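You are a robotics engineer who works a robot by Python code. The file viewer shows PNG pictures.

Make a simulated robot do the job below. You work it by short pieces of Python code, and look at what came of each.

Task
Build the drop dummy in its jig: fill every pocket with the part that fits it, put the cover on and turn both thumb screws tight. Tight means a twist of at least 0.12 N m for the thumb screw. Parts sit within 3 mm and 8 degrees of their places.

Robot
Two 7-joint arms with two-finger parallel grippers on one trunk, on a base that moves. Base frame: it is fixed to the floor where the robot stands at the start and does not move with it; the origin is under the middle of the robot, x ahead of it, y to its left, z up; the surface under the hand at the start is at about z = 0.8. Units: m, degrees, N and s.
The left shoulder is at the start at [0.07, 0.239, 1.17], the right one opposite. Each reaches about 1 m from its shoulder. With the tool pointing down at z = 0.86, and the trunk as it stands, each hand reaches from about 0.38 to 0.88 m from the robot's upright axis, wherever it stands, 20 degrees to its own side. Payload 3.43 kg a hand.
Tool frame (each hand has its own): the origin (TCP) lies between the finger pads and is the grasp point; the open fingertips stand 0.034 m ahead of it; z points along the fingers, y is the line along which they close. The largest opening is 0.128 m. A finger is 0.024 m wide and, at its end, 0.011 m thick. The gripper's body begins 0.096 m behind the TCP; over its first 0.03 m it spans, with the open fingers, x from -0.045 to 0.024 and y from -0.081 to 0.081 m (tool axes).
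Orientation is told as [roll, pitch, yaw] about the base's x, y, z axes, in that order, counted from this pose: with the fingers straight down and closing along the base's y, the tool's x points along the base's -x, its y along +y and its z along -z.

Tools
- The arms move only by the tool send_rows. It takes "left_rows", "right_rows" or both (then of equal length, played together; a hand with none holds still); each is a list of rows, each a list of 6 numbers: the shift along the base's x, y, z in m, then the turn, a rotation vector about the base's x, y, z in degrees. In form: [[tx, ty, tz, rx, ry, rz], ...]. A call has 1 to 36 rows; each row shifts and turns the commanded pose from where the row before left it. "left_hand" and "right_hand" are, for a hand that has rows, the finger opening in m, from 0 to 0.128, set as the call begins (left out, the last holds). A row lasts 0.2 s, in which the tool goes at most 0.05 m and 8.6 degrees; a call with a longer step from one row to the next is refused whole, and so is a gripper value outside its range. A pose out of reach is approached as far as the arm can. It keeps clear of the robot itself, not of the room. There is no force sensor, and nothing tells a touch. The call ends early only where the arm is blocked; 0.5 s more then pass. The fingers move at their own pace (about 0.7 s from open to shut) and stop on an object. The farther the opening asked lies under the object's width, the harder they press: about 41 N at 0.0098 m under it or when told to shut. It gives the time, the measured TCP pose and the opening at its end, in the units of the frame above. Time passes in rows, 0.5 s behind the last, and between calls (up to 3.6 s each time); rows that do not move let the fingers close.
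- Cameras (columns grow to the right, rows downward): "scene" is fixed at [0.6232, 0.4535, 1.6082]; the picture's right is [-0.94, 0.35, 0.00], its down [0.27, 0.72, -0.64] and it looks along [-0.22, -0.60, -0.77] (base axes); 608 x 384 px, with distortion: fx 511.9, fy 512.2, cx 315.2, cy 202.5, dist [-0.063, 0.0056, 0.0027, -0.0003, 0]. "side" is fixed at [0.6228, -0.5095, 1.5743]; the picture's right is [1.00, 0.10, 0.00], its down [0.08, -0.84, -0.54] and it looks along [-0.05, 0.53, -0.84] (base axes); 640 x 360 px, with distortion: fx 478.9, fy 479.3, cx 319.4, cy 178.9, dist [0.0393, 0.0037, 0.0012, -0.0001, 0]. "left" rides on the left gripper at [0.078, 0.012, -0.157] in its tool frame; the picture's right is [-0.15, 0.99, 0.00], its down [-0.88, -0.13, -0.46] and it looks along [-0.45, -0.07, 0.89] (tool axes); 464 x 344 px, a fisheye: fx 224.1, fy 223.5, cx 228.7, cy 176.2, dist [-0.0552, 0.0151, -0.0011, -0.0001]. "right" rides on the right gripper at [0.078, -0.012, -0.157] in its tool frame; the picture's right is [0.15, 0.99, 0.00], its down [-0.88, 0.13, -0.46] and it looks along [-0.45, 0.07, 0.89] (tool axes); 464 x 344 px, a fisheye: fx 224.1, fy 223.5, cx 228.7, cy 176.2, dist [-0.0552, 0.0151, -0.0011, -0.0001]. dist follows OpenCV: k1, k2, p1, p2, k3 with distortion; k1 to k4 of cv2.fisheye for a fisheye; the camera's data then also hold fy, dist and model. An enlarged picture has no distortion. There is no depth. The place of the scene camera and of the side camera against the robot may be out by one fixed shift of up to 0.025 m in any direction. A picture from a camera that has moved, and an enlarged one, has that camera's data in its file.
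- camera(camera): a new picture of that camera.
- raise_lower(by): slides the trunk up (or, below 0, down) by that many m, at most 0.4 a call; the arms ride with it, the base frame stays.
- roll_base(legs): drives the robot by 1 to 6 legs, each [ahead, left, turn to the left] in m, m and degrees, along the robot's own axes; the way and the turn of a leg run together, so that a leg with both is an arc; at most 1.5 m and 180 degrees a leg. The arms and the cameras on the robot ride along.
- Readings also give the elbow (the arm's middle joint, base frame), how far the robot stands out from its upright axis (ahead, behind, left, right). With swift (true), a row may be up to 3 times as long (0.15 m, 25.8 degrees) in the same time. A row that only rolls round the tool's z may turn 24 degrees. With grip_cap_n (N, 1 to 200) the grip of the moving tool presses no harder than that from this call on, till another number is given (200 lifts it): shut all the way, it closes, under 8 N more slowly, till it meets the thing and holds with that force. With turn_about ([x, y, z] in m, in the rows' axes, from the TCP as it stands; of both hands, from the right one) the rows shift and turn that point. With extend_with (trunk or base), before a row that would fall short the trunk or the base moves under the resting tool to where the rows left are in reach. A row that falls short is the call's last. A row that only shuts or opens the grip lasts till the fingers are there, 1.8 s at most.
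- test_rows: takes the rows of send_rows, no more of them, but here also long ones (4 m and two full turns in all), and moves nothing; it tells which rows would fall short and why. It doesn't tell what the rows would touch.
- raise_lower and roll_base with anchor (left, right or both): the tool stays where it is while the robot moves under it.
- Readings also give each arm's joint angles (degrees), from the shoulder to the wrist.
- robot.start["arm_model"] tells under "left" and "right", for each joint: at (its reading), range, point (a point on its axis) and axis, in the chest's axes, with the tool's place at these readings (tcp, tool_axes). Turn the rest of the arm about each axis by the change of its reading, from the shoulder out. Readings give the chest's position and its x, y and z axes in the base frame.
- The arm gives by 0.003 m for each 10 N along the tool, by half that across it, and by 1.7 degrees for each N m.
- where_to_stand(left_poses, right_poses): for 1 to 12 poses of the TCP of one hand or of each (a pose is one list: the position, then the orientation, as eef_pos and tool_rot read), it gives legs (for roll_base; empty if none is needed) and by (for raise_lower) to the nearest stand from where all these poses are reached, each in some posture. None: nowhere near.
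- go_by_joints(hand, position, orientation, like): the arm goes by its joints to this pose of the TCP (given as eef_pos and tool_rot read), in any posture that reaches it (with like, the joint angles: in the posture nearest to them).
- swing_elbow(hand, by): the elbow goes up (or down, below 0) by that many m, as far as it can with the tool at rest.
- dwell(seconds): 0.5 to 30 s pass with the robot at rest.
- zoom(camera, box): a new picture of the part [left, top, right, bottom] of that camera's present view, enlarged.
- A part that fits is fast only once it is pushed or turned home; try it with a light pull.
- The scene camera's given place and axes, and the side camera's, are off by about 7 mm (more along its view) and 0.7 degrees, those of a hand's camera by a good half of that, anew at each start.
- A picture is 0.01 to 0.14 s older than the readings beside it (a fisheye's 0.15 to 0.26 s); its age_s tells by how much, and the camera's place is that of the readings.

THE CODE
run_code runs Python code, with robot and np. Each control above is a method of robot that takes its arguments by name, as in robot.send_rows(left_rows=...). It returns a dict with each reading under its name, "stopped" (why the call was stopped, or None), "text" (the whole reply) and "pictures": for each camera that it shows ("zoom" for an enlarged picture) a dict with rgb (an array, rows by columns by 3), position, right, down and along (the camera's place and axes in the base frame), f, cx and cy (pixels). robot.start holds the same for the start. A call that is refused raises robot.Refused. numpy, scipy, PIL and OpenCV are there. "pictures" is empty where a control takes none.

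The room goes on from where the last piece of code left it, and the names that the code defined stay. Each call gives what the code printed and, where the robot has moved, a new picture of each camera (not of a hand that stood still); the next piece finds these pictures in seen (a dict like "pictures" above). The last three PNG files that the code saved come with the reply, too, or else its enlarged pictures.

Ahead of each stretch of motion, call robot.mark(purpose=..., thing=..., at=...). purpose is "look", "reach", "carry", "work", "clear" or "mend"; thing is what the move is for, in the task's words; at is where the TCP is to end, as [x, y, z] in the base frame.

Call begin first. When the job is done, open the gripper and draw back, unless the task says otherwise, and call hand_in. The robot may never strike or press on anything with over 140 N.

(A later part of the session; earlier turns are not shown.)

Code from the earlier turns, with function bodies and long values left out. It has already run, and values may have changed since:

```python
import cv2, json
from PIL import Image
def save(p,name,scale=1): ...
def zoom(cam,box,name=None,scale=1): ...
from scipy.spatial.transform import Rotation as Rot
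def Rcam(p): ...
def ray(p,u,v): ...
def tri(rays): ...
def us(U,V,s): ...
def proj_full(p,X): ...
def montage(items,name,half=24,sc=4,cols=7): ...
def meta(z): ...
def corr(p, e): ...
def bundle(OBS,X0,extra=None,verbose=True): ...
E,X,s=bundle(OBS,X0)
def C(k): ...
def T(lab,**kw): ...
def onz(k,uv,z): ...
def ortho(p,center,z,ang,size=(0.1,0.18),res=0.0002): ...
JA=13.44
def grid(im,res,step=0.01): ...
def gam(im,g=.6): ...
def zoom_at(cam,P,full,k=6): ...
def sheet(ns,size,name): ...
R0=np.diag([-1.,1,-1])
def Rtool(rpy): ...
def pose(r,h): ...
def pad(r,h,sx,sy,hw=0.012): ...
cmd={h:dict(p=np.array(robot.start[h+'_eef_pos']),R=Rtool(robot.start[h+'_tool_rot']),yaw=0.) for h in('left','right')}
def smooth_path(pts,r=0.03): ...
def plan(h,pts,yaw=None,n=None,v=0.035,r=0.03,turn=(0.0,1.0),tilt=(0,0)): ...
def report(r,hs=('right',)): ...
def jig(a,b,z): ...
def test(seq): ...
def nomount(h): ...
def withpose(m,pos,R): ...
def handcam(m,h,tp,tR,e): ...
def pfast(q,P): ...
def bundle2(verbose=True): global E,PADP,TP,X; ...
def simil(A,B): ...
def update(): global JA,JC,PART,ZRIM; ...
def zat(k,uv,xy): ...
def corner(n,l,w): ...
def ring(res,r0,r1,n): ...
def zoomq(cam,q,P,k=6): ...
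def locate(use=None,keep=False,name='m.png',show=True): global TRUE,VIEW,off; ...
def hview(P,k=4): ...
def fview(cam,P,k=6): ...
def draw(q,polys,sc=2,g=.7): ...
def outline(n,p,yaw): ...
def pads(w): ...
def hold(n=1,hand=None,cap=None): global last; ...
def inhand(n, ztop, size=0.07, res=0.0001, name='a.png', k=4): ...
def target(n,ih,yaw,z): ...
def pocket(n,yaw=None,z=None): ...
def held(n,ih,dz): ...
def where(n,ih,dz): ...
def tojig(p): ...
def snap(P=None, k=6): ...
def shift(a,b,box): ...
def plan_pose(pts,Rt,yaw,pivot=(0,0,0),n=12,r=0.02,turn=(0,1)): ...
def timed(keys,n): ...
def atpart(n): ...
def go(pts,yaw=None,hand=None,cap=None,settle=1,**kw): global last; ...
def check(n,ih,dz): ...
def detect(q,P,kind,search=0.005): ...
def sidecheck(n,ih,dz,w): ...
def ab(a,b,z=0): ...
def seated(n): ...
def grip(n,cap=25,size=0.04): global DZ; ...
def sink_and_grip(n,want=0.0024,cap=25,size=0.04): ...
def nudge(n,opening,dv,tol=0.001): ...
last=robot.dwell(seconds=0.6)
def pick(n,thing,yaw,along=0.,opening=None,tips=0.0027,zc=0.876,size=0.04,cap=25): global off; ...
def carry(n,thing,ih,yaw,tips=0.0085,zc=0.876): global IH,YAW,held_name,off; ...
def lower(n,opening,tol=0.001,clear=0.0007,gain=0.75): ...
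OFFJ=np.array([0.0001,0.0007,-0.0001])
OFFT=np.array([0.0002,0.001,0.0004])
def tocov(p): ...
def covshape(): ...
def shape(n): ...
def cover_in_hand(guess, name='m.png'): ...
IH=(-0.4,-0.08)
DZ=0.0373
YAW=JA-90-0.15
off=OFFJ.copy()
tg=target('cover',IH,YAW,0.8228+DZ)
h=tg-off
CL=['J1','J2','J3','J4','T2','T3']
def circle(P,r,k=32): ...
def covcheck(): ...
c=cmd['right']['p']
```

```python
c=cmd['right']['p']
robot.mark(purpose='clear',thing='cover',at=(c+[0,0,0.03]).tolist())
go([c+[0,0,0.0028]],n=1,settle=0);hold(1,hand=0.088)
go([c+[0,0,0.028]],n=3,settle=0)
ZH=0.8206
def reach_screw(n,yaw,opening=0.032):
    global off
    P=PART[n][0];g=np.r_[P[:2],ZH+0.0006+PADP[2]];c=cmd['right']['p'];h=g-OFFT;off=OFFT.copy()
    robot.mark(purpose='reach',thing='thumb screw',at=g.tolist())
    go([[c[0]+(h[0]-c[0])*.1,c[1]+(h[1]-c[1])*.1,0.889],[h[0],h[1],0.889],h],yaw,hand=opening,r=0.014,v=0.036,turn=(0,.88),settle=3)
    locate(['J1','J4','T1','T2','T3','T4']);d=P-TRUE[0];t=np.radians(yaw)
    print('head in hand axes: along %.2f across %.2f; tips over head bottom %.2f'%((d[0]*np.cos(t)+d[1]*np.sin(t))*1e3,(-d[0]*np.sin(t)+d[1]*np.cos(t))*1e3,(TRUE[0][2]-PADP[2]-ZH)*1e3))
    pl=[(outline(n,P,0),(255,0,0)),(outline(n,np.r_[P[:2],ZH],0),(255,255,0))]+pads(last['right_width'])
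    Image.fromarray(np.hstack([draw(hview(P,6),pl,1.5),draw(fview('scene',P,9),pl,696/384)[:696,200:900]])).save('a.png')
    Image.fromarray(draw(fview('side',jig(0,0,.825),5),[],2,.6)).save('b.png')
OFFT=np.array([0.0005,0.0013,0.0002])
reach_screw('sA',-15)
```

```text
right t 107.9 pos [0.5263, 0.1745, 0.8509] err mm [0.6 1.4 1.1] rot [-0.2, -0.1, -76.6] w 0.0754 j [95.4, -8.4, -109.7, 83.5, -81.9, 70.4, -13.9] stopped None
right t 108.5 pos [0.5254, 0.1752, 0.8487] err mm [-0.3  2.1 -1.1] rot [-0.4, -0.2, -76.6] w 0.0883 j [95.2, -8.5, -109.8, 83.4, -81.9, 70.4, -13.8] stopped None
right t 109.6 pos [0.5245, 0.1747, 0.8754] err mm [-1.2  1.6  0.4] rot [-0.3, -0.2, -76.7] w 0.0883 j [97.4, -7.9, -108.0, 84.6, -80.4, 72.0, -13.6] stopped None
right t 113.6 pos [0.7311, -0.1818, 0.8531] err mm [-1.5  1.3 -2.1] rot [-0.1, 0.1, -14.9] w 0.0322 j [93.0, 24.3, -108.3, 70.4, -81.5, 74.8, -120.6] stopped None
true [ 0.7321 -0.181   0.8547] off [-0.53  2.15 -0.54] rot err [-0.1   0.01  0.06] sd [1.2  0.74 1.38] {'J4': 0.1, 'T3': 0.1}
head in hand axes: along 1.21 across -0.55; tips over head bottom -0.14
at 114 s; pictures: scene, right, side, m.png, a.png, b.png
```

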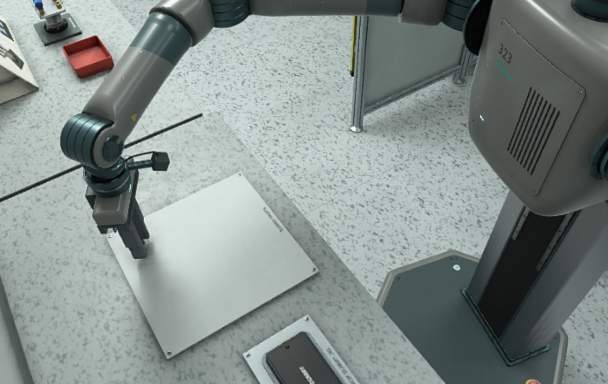

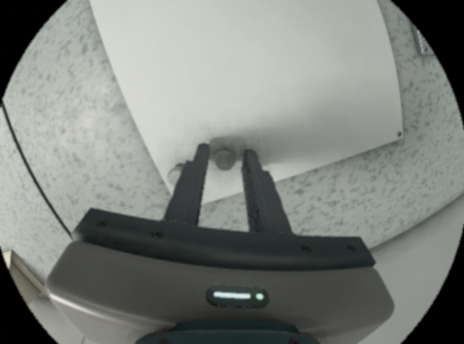

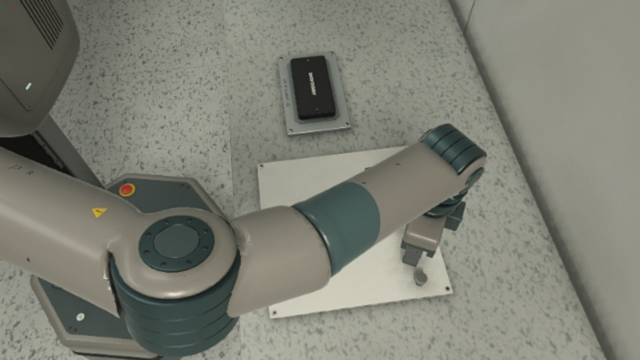

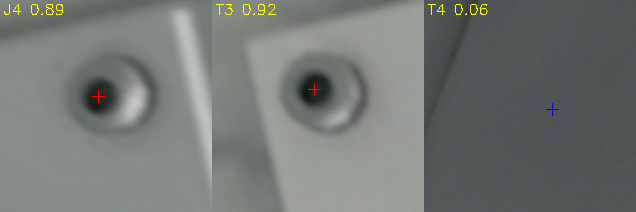

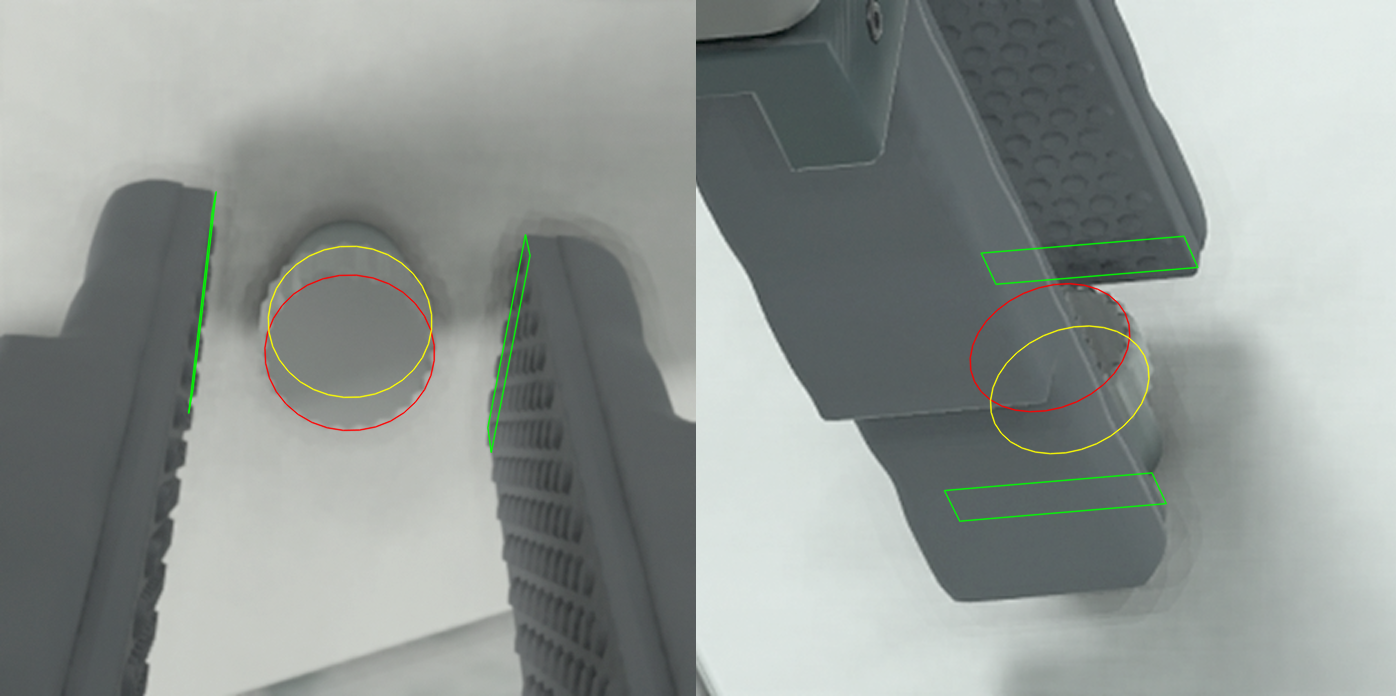

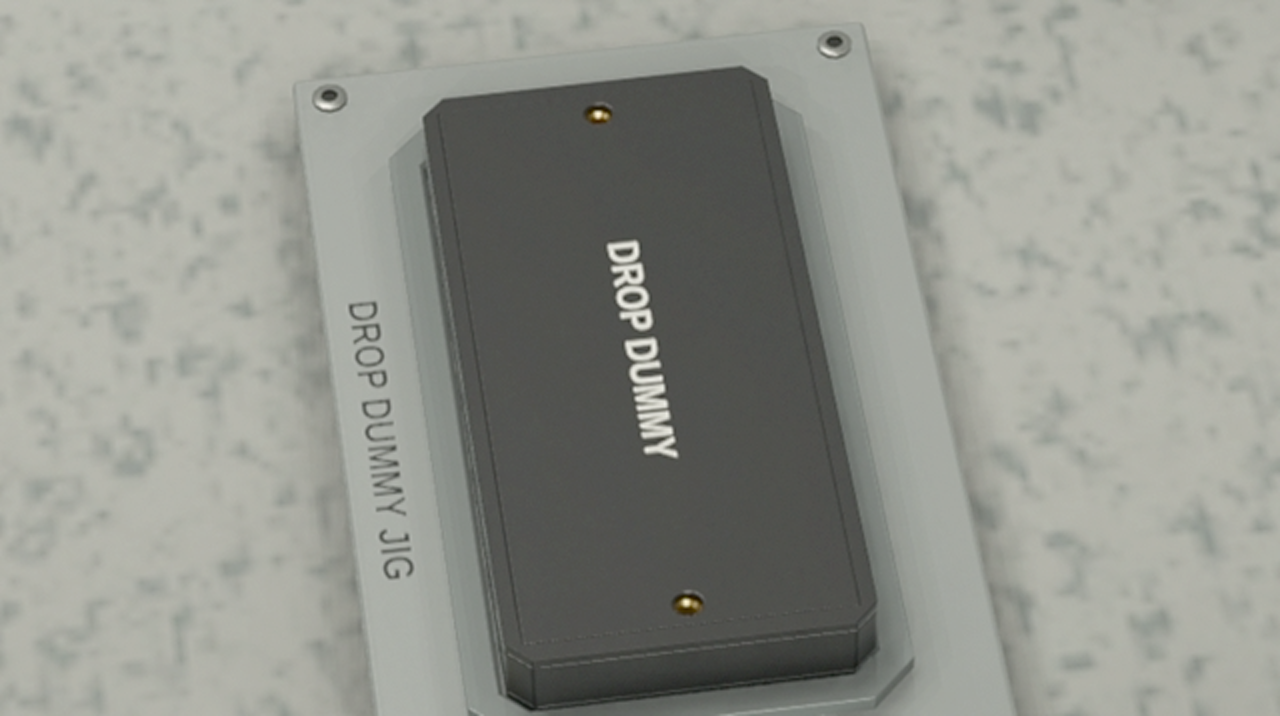

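```python
go([cmd['right']['p']+[0.0007,-0.0010,0.0011]],n=1,settle=1)
hold(1,hand=0.0,cap=22)
def handortho(zt,size=0.03,res=0.00005,k=6):
    # ortho in the tool frame at tool depth zt; picture up = tool -x, left = tool +y
    p=np.zeros(3);R=R0.copy();full=robot.camera(camera='right')['pictures']['right'];P=R@np.array([0,0,zt])
    z=zoomq('right',handcam(full,'right',p,R,E['right']),P,k);return ortho(handcam(z,'right',p,R,E['right']),P,P[2],0,(size,size),res)
def stretch(im):
    lo,hi=np.percentile(im,[2,99.5]);return (np.clip((im-lo)/(hi-lo),0,1)*255).astype(np.uint8)
def headpic(zt,name='a.png'):
    im=grid(stretch(handortho(zt)),0.00005,0.005);cv2.circle(im,(300,300),180,(255,0,0),1,cv2.LINE_AA);Image.fromarray(im).save(name);return im
headpic(0.0266);
TRUE=(cmd['right']['p']+off,cmd['right']['R'])
Image.fromarray(draw(fview('scene',PART['sA'][0],9),pads(0.0172),2)).save('b.png')
```

```text
right t 114.4 pos [0.7327, -0.1831, 0.8532] err mm [-0.6  1.  -3.1] rot [-0.1, 0.1, -14.9] w 0.0322 j [93.0, 24.4, -108.3, 70.2, -81.5, 74.8, -120.9] stopped None
right t 115.8 pos [0.7325, -0.1828, 0.8532] err mm [-0.8  1.3 -3.1] rot [-0.1, -0.1, -14.9] w 0.0177 j [93.0, 24.5, -108.3, 70.6, -81.7, 74.6, -120.6] stopped None
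at 116 s; pictures: scene, right, side, a.png, b.png
```

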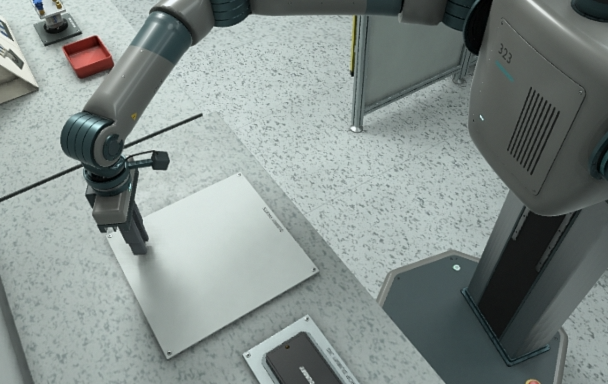

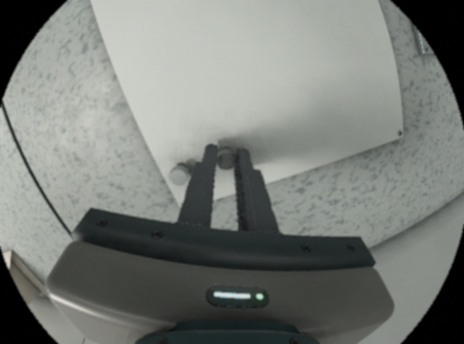

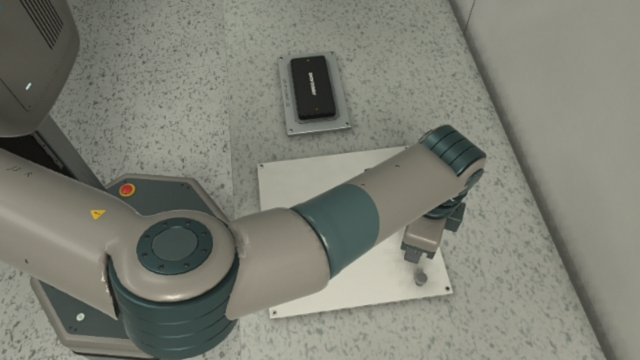

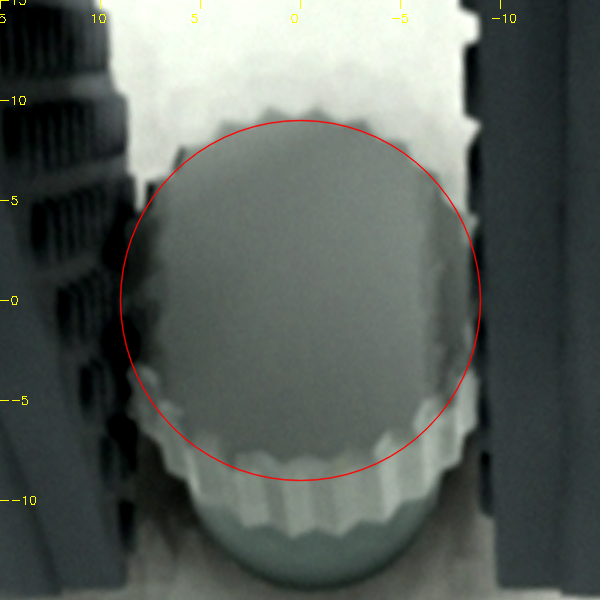

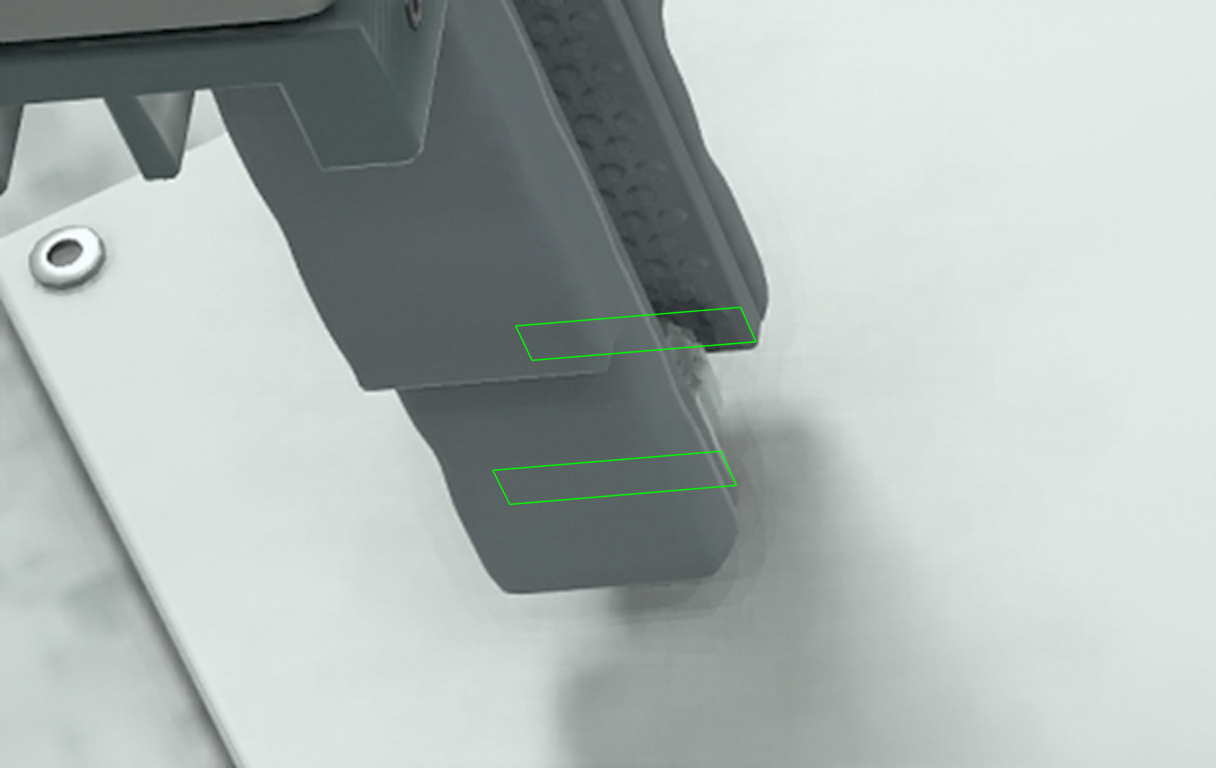

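```python
def carry_screw(post,ih,yaw,z):
    global off,IH
    IH=ih;off=OFFJ.copy();t=np.radians(yaw)
    tg=np.r_[X[post][:2]-1e-3*(ih[0]*np.array([np.cos(t),np.sin(t)])+ih[1]*np.array([-np.sin(t),np.cos(t)])),z];c=cmd['right']['p'];h=tg-off
    robot.mark(purpose='carry',thing='thumb screw',at=[float(tg[0]),float(tg[1]),0.867])
    pts=[[c[0],c[1],0.895],[h[0],h[1],0.895],h];kw=dict(r=0.012,v=0.028,turn=(.1,.92))
    rows,_=plan('right',pts,yaw,**kw)
    # slow first part of the lift so that the shank leaves its holder straight
    go([c+[0,0,0.016]],n=3,settle=0)
    go(pts,yaw,settle=3,**kw)
    locate(CL)
def leftview(P,k=6):
    lf=robot.camera(camera='left')['pictures']['left'];tp=TP['left',1][:2]
    q=handcam(lf,'left',*tp,E['left']);return handcam(zoomq('left',q,P,k),'left',*tp,E['left'])
def screwviews(post,zt,name='b.png'):
    p,R=TRUE;ctr=lambda z:p+R@np.array([-IH[0]*1e-3,IH[1]*1e-3,z])
    pl=[(circle(ctr(zt),.009),(0,255,0)),(circle(ctr(zt+.0084),.009),(0,255,0)),(circle(np.r_[X[post][:2],.828],.0033),(255,0,0))]
    P=np.r_[X[post][:2],0.834];print('axis vs post (a,b)',tojig(ctr(zt+.015))-tojig(X[post]),'head top z',ctr(zt)[2].round(4))
    ims=[]
    for q in (fview('side',P,12),fview('scene',P,12)):
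        im=draw(q,pl,600/q['rgb'].shape[0],.55);u=int(pfast(q,P)[0]*600/q['rgb'].shape[0]);u=int(np.clip(u-280,0,im.shape[1]-560));ims.append(im[:600,u:u+560])
    ims.append(draw(leftview(P,12),pl,600/464,.55)[:600])
    Image.fromarray(np.hstack(ims)).save(name)
carry_screw('P1',(0.45,0.05),75,0.879)
screwviews('P1',0.026);headpic(0.026);
```

```text
right t 116.9 pos [0.7307, -0.1837, 0.8712] err mm [-2.6  0.4 -1.1] rot [-0.2, -0.1, -14.9] w 0.0177 j [94.3, 25.0, -107.8, 71.3, -81.2, 76.1, -120.5] stopped None
right t 121.5 pos [0.5406, 0.1069, 0.8786] err mm [-0.7  1.5 -0.5] rot [0.3, -0.2, 75.0] w 0.0177 j [94.5, 2.4, -103.1, 92.4, -85.9, 76.6, -166.0] stopped None
true [0.5405 0.1053 0.8783] off [-0.84 -0.11 -0.84] rot err [0.12 0.15 0.06] sd [0.2  0.36 0.39] {'J1': 0.2, 'J4': 0.2, 'T2': 0.1, 'T3': 0.1}
axis vs post (a,b) [-1.2 -0.4] head top z 0.8523
at 122 s; pictures: scene, right, side, m.png, b.png, a.png
```

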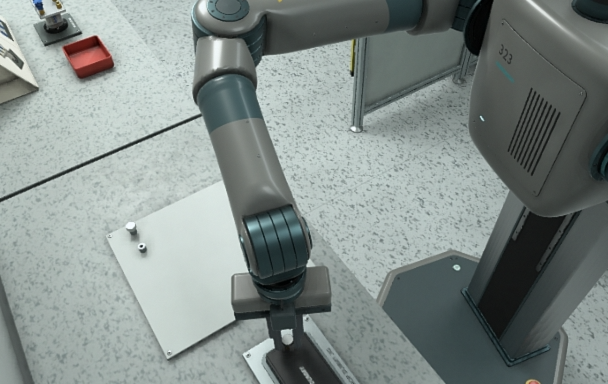

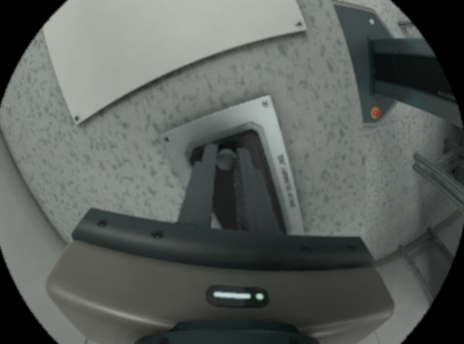

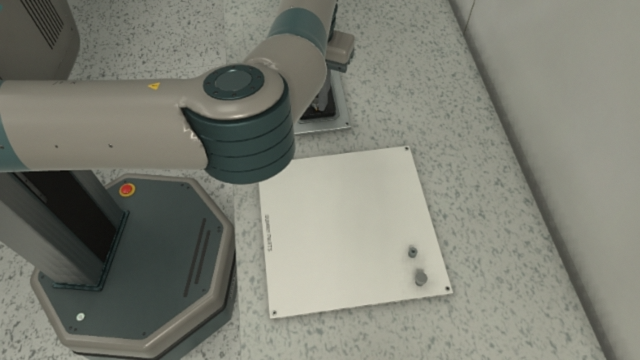

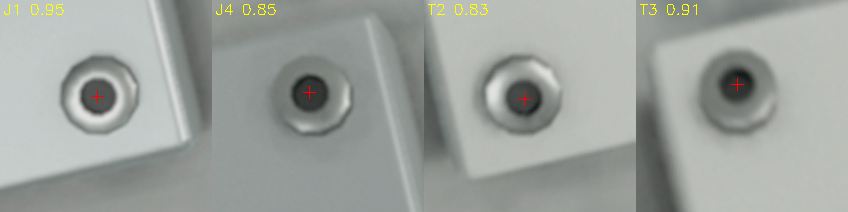

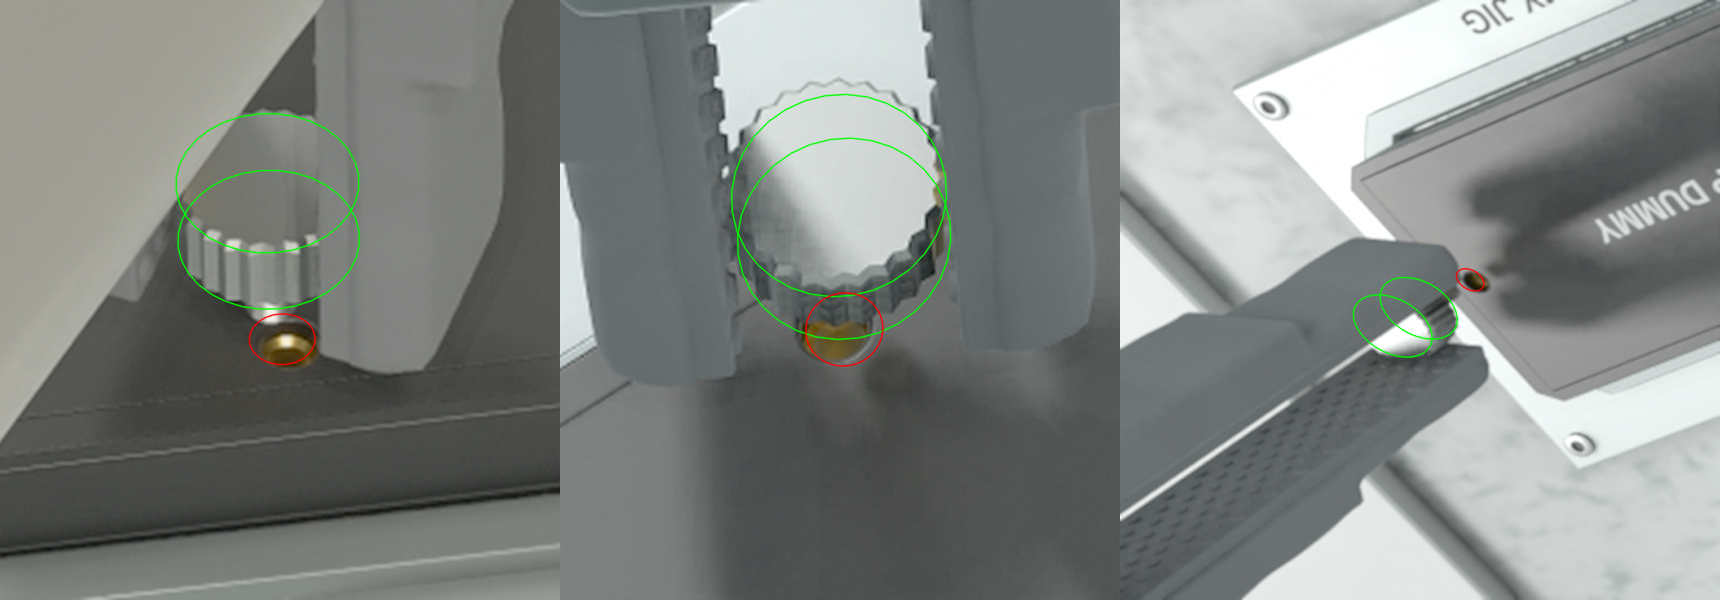

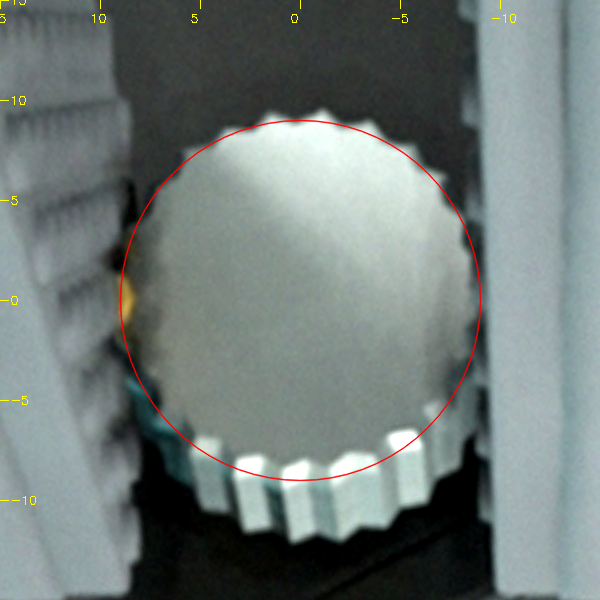

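```python
IH=(0.0,0.0);ZS=0.0249;c=cmd['right']['p']
go([c+ab(.9,.85,-2.5),c+ab(.9,.85,-12.5)],n=6,r=0.001,settle=3)
locate(CL);screwviews('P1',ZS);headpic(ZS);
```

```text
right t 123.5 pos [0.5401, 0.1064, 0.8659] err mm [-1.9 -0.1 -0.7] rot [0.2, -0.2, 75.0] w 0.0177 j [93.6, 2.1, -103.8, 92.0, -86.9, 75.9, -166.0] stopped None
true [0.5408 0.1066 0.8661] off [-1.22  0.1  -0.46] rot err [0.04 0.12 0.04] sd [0.17 0.29 0.37] {'J1': 0.3, 'J4': 0.2, 'T2': 0.3, 'T3': 0.2}
axis vs post (a,b) [-0.7  0.2] head top z 0.8412
at 124 s; pictures: scene, right, side, m.png, b.png, a.png
```

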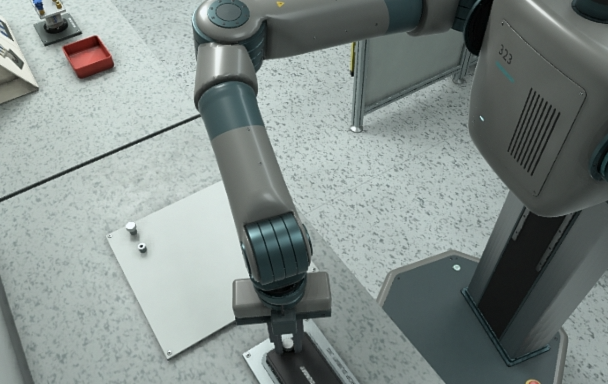

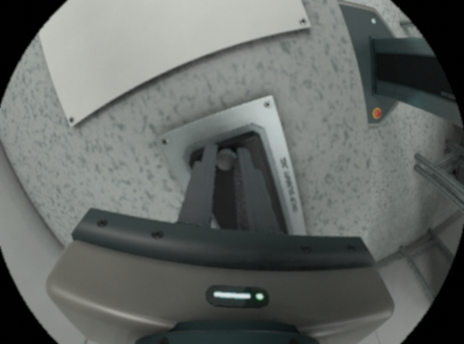

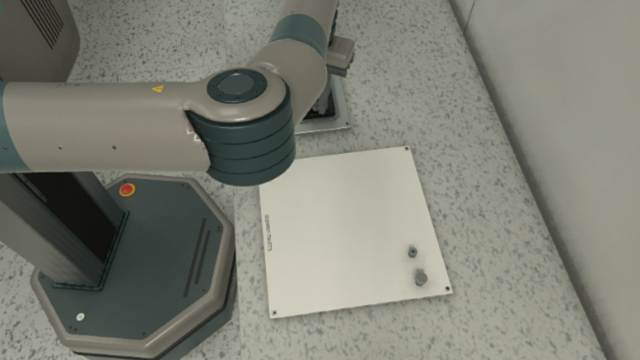

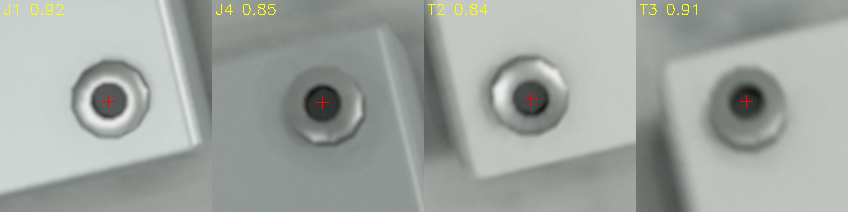

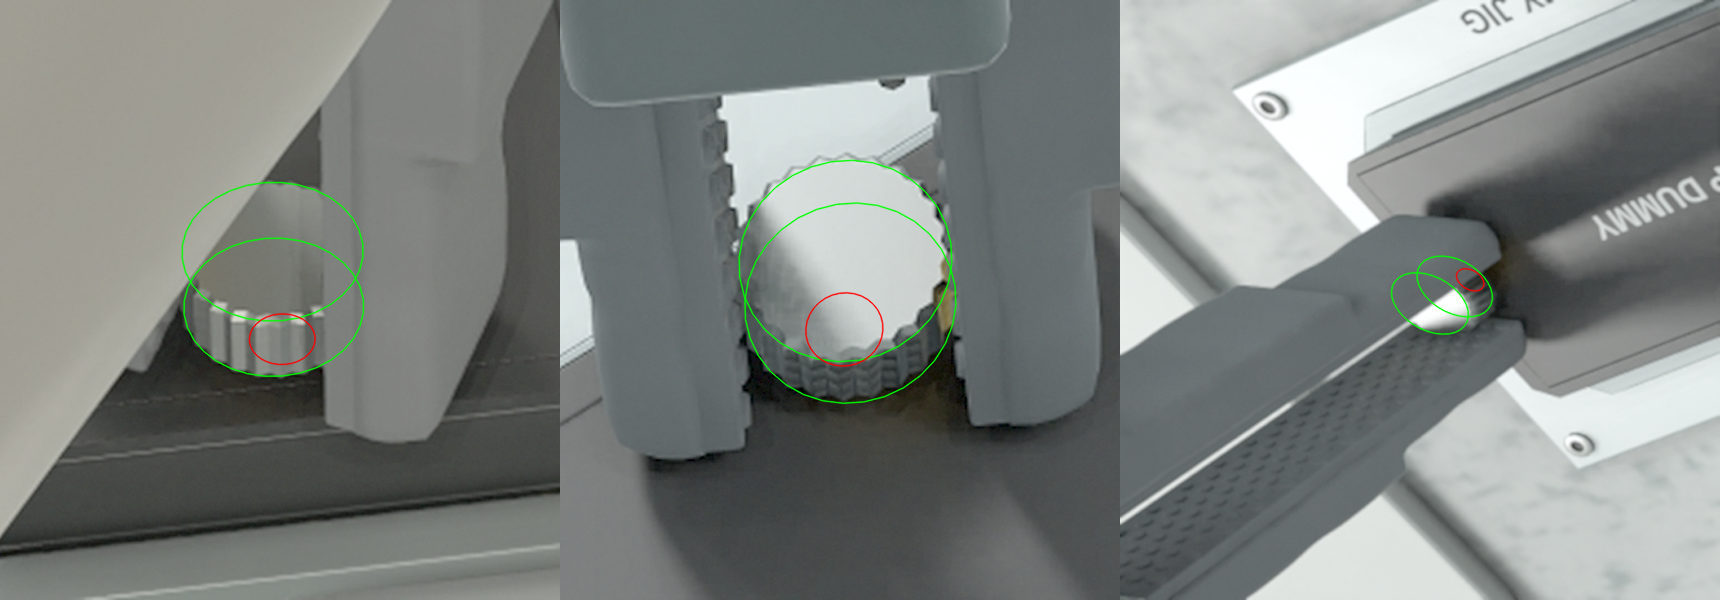

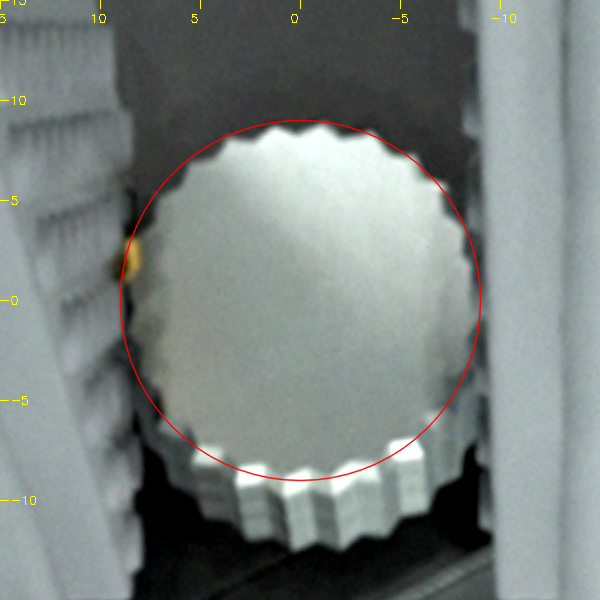

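```python
c=cmd['right']['p']
robot.mark(purpose='work',thing='thumb screw',at=np.r_[X['P1'][:2],0.863].tolist())
go([c+ab(.5,-.1,-2.7)],n=2,settle=3)
locate(CL);screwviews('P1',ZS);headpic(ZS);print([l for l in last['text'].split('\n') if 'allow' in l])
```

```text
right t 124.6 pos [0.5408, 0.1076, 0.8638] err mm [-1.7  1.1 -0.1] rot [0.2, -0.2, 75.0] w 0.0177 j [93.4, 2.0, -103.9, 91.7, -87.0, 75.8, -166.2] stopped None
true [0.5412 0.1066 0.8643] off [-1.35  0.11  0.39] rot err [0.09 0.13 0.05] sd [0.17 0.28 0.37] {'J1': 0.2, 'J4': 0.3, 'T2': 0.2, 'T3': 0.3}
axis vs post (a,b) [-0.4  0.2] head top z 0.8394
["right joints allow a turn about the tool's z of: [340.0, 0.0]"]
at 125 s; pictures: scene, side, m.png, b.png, a.png
```

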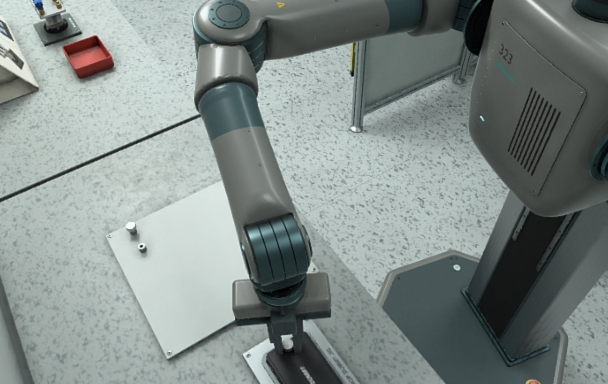

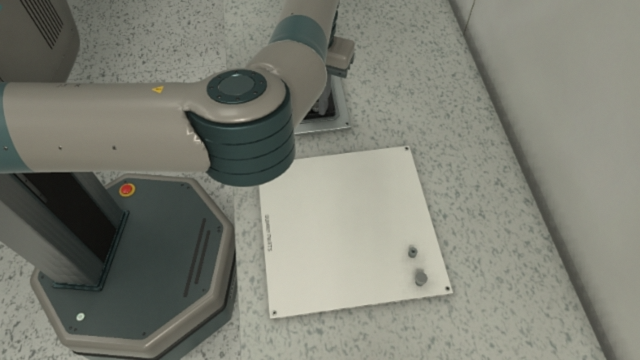

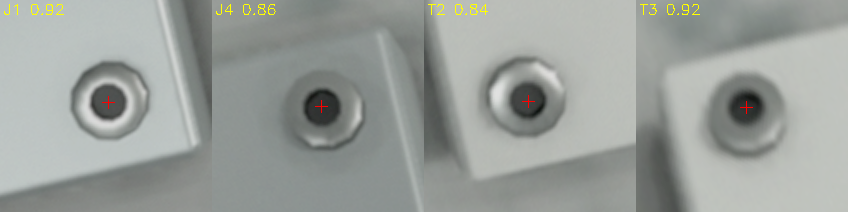

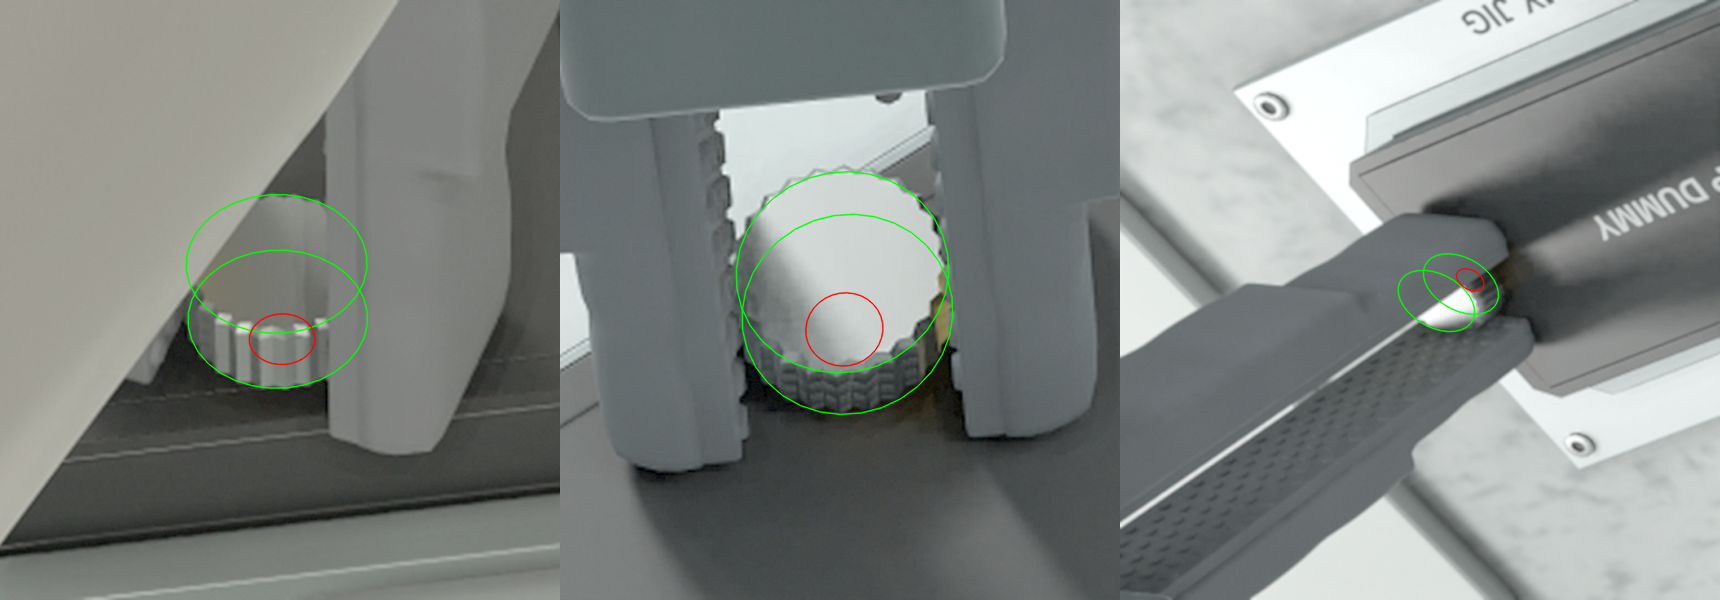

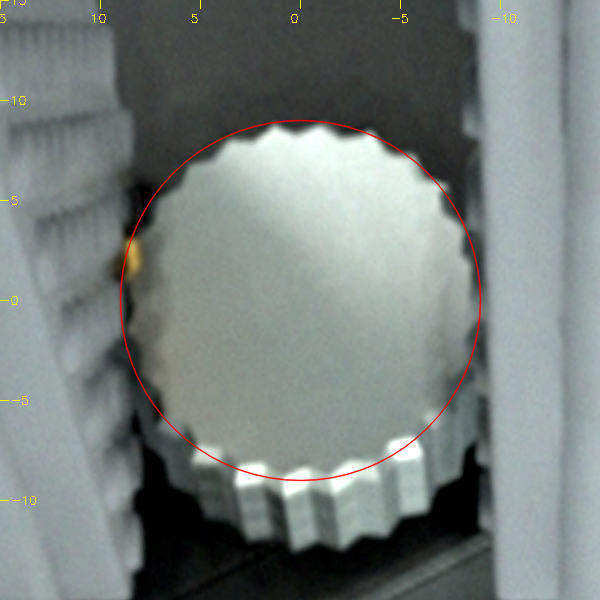

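```python
def turn(deg,dz=0.,step=16.,dxy=(0,0),settle=3,hand=None,cap=None):
    global last
    c=cmd['right'];rows=[];n=int(np.ceil(abs(deg)/step))+1
    w=np.ones(n);w[0]=w[-1]=.5;w/=w.sum()
    if dz or np.any(dxy): rows.append([float(dxy[0]),float(dxy[1]),float(dz),0,0,0])
    rows+=[[0,0,0,0,0,float(deg*k)] for k in w]+[[0.]*6]*settle;a={}
    if hand is not None:a['right_hand']=hand
    if cap is not None:a['grip_cap_n']=cap
    last=robot.send_rows(right_rows=rows,**a)
    cmd['right']=dict(p=c['p']+[dxy[0],dxy[1],dz],R=Rot.from_euler('z',deg,degrees=True).as_matrix()@c['R'],yaw=c['yaw']+deg);report(last)
turn(-150,dz=-0.0012,dxy=(0.0003,0))
locate(CL);screwviews('P1',ZS);headpic(ZS);
```

```text
right t 127.7 pos [0.5416, 0.1063, 0.8645] err mm [-1.2 -0.2  1.8] rot [-0.1, 0.0, -75.0] w 0.0177 j [96.5, 1.1, -107.5, 91.4, -83.7, 72.5, -16.7] stopped None
true [0.5422 0.1066 0.8639] off [-0.6   0.11  1.2 ] rot err [-0.11  0.19  0.16] sd [0.2  0.33 0.23] {'J1': 0.1, 'J3': 0.1, 'J4': 0.1}
axis vs post (a,b) [ 0.6 -0.2] head top z 0.839
at 128 s; pictures: scene, right, side, m.png, b.png, a.png
```

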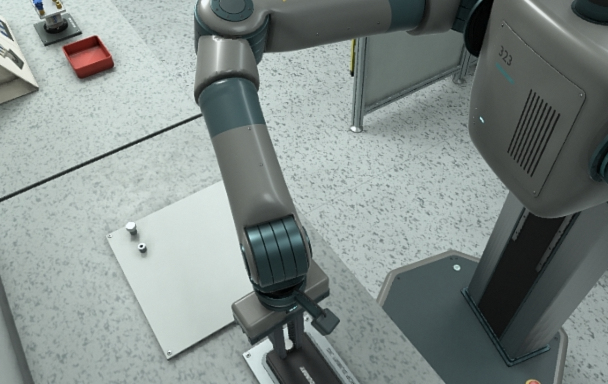

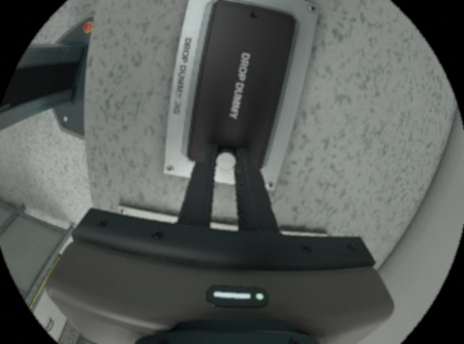

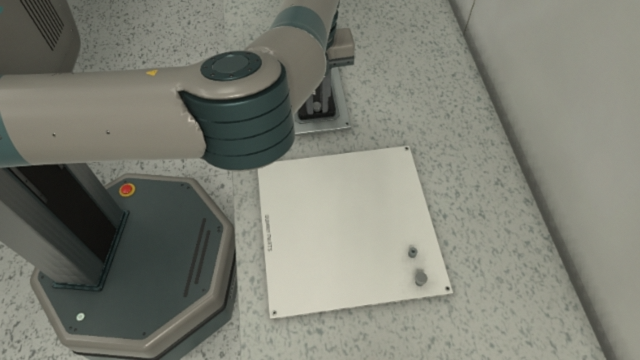

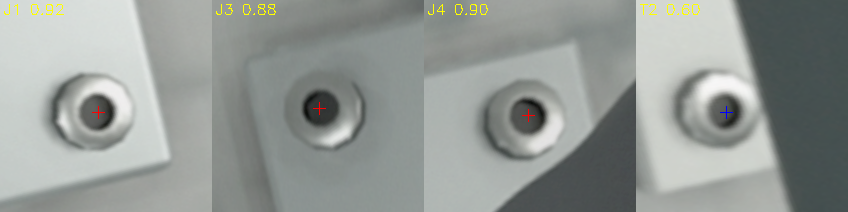

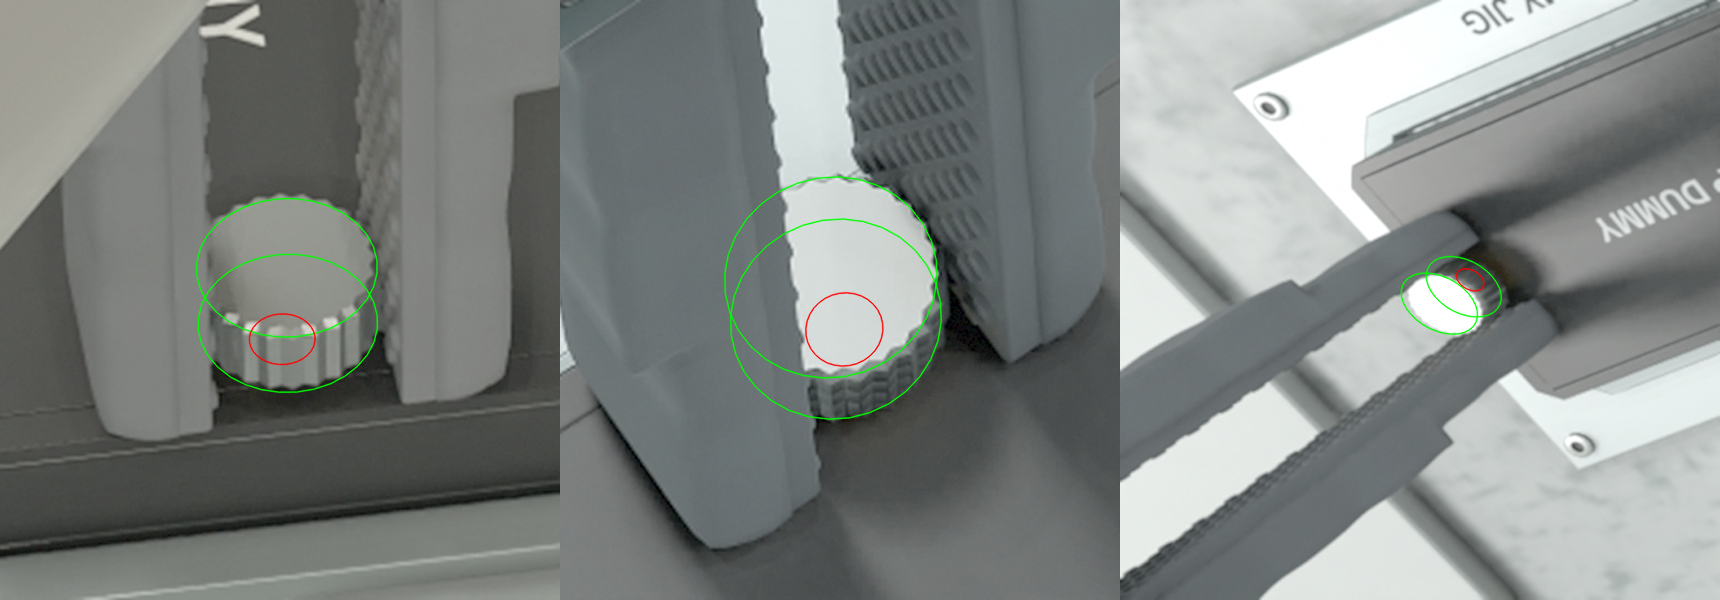

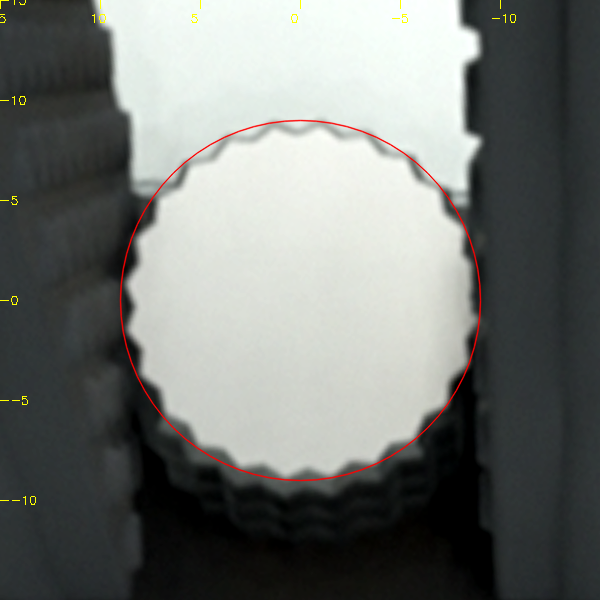

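```python
turn(-178,dz=-0.0005,step=20)
locate(CL);screwviews('P1',ZS);headpic(ZS);print([l for l in last['text'].split('\n') if 'allow' in l])
```

```text
right t 130.8 pos [0.5415, 0.1066, 0.864] err mm [-1.3  0.1  1.8] rot [0.1, -0.1, 107.2] w 0.0177 j [103.2, -1.7, -116.9, 91.5, -76.0, 62.8, 159.4] stopped None
true [0.5417 0.1071 0.8634] off [-1.08  0.57  1.23] rot err [-0.03  0.13  0.28] sd [0.19 0.26 0.37] {'J1': 0.2, 'J4': 0.2, 'T2': 0.2, 'T3': 0.1}
axis vs post (a,b) [0.3 0.4] head top z 0.8385
["right joints allow a turn about the tool's z of: [30.0, -330.0]"]
at 131 s; pictures: scene, right, side, m.png, b.png, a.png
```

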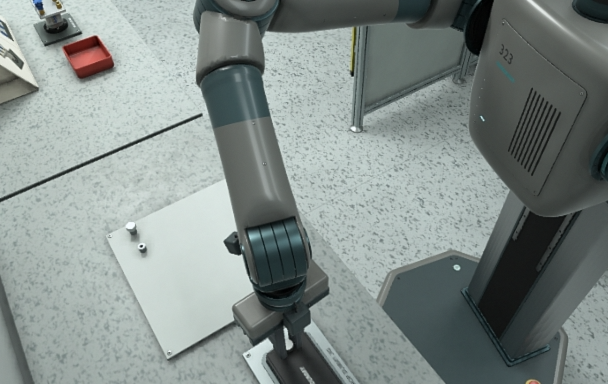

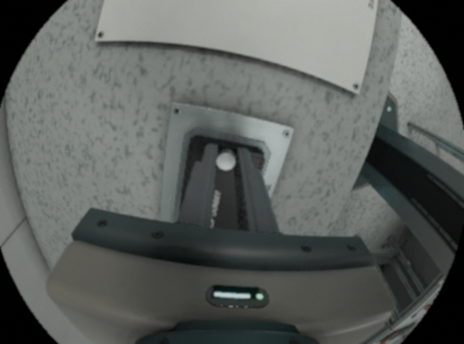

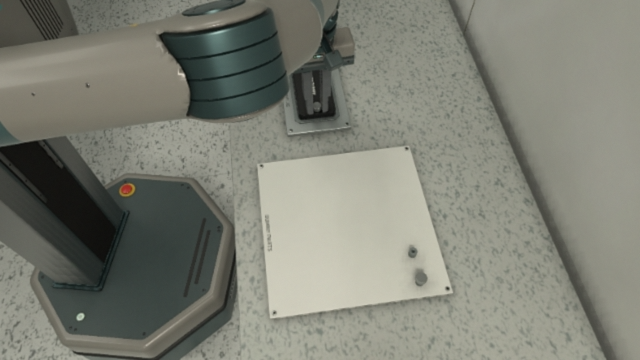

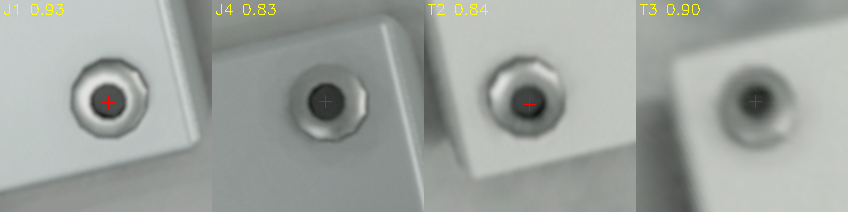

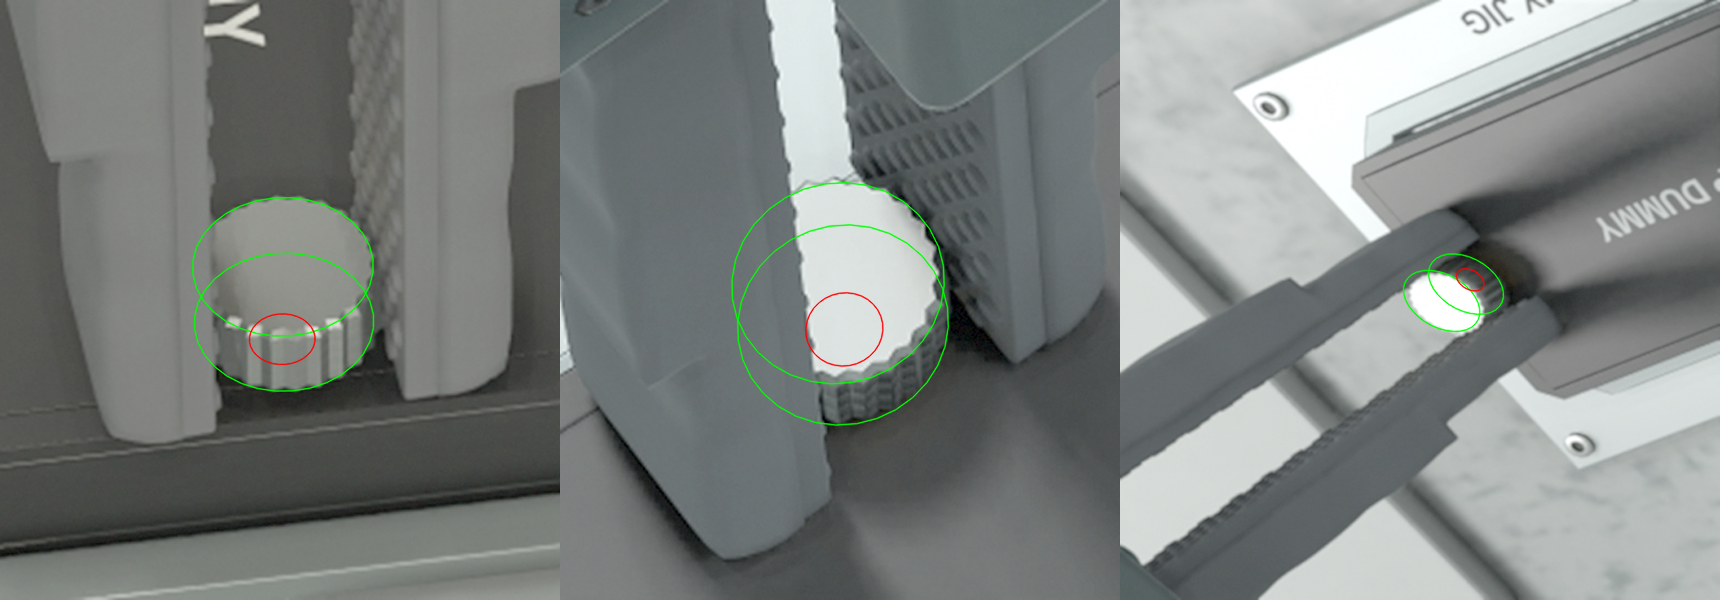

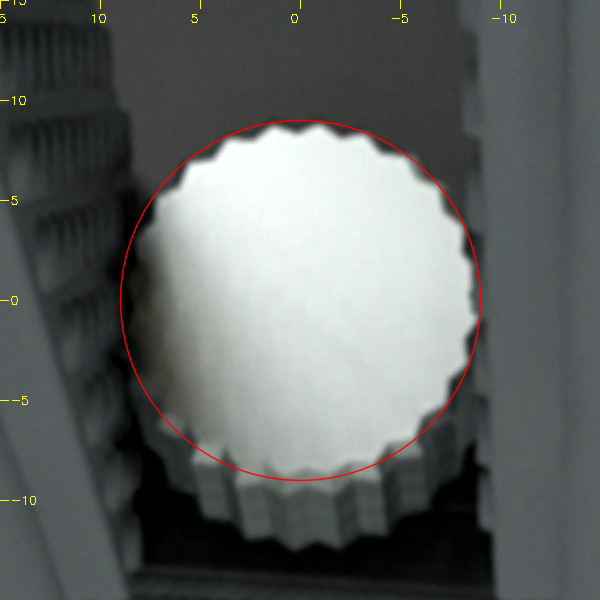

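```python
def stroke(post,up,down,deg=328,cap=22,zs=None,dxy=(0,0)):
    global A0,A1
    go([cmd['right']['p']+[dxy[0],dxy[1],up]],n=1,settle=1,hand=0.028)
    turn(deg,step=23.9,settle=1)
    hold(1,hand=0.0,cap=cap);A0=grid(stretch(handortho(zs)),0.00005,0.005)
    turn(-deg,dz=-down,step=22)
    locate(CL);screwviews(post,zs);A1=grid(stretch(handortho(zs)),0.00005,0.005)
    for A in(A0,A1): cv2.circle(A,(300,300),180,(255,0,0),1,cv2.LINE_AA)
    Image.fromarray(np.hstack([A0,A1])).save('a.png')
stroke('P1',0.0024,0.0012,deg=322,zs=0.026)
```

```text
right t 131.6 pos [0.5411, 0.1066, 0.8645] err mm [-1.7  0.1 -0.1] rot [0.2, -0.1, 107.2] w 0.0277 j [103.3, -1.8, -116.9, 91.6, -75.9, 62.9, 159.5] stopped None
right t 135.2 pos [0.542, 0.1077, 0.864] err mm [-0.8  1.2 -0.6] rot [0.3, 0.1, 69.2] w 0.0277 j [92.9, 2.0, -103.9, 91.4, -87.2, 75.9, -160.5] stopped None
right t 136.1 pos [0.5416, 0.108, 0.8642] err mm [-1.2  1.5 -0.4] rot [0.2, 0.2, 69.2] w 0.0178 j [93.0, 1.8, -104.0, 91.3, -87.2, 76.0, -160.4] stopped None
right t 140.1 pos [0.5415, 0.1076, 0.8635] err mm [-1.3  1.1  0.1] rot [0.0, -0.4, 107.1] w 0.0172 j [103.0, -1.0, -115.7, 91.9, -76.6, 63.8, 159.9] stopped None
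true [0.5417 0.1066 0.8626] off [-1.14  0.08 -0.78] rot err [0.17 0.01 0.22] sd [0.19 0.27 0.37] {'J1': 0.3, 'J4': 0.2, 'T2': 0.1, 'T3': 0.1}
axis vs post (a,b) [0.2 0.1] head top z 0.8366
at 140 s; pictures: scene, side, m.png, b.png, a.png
```

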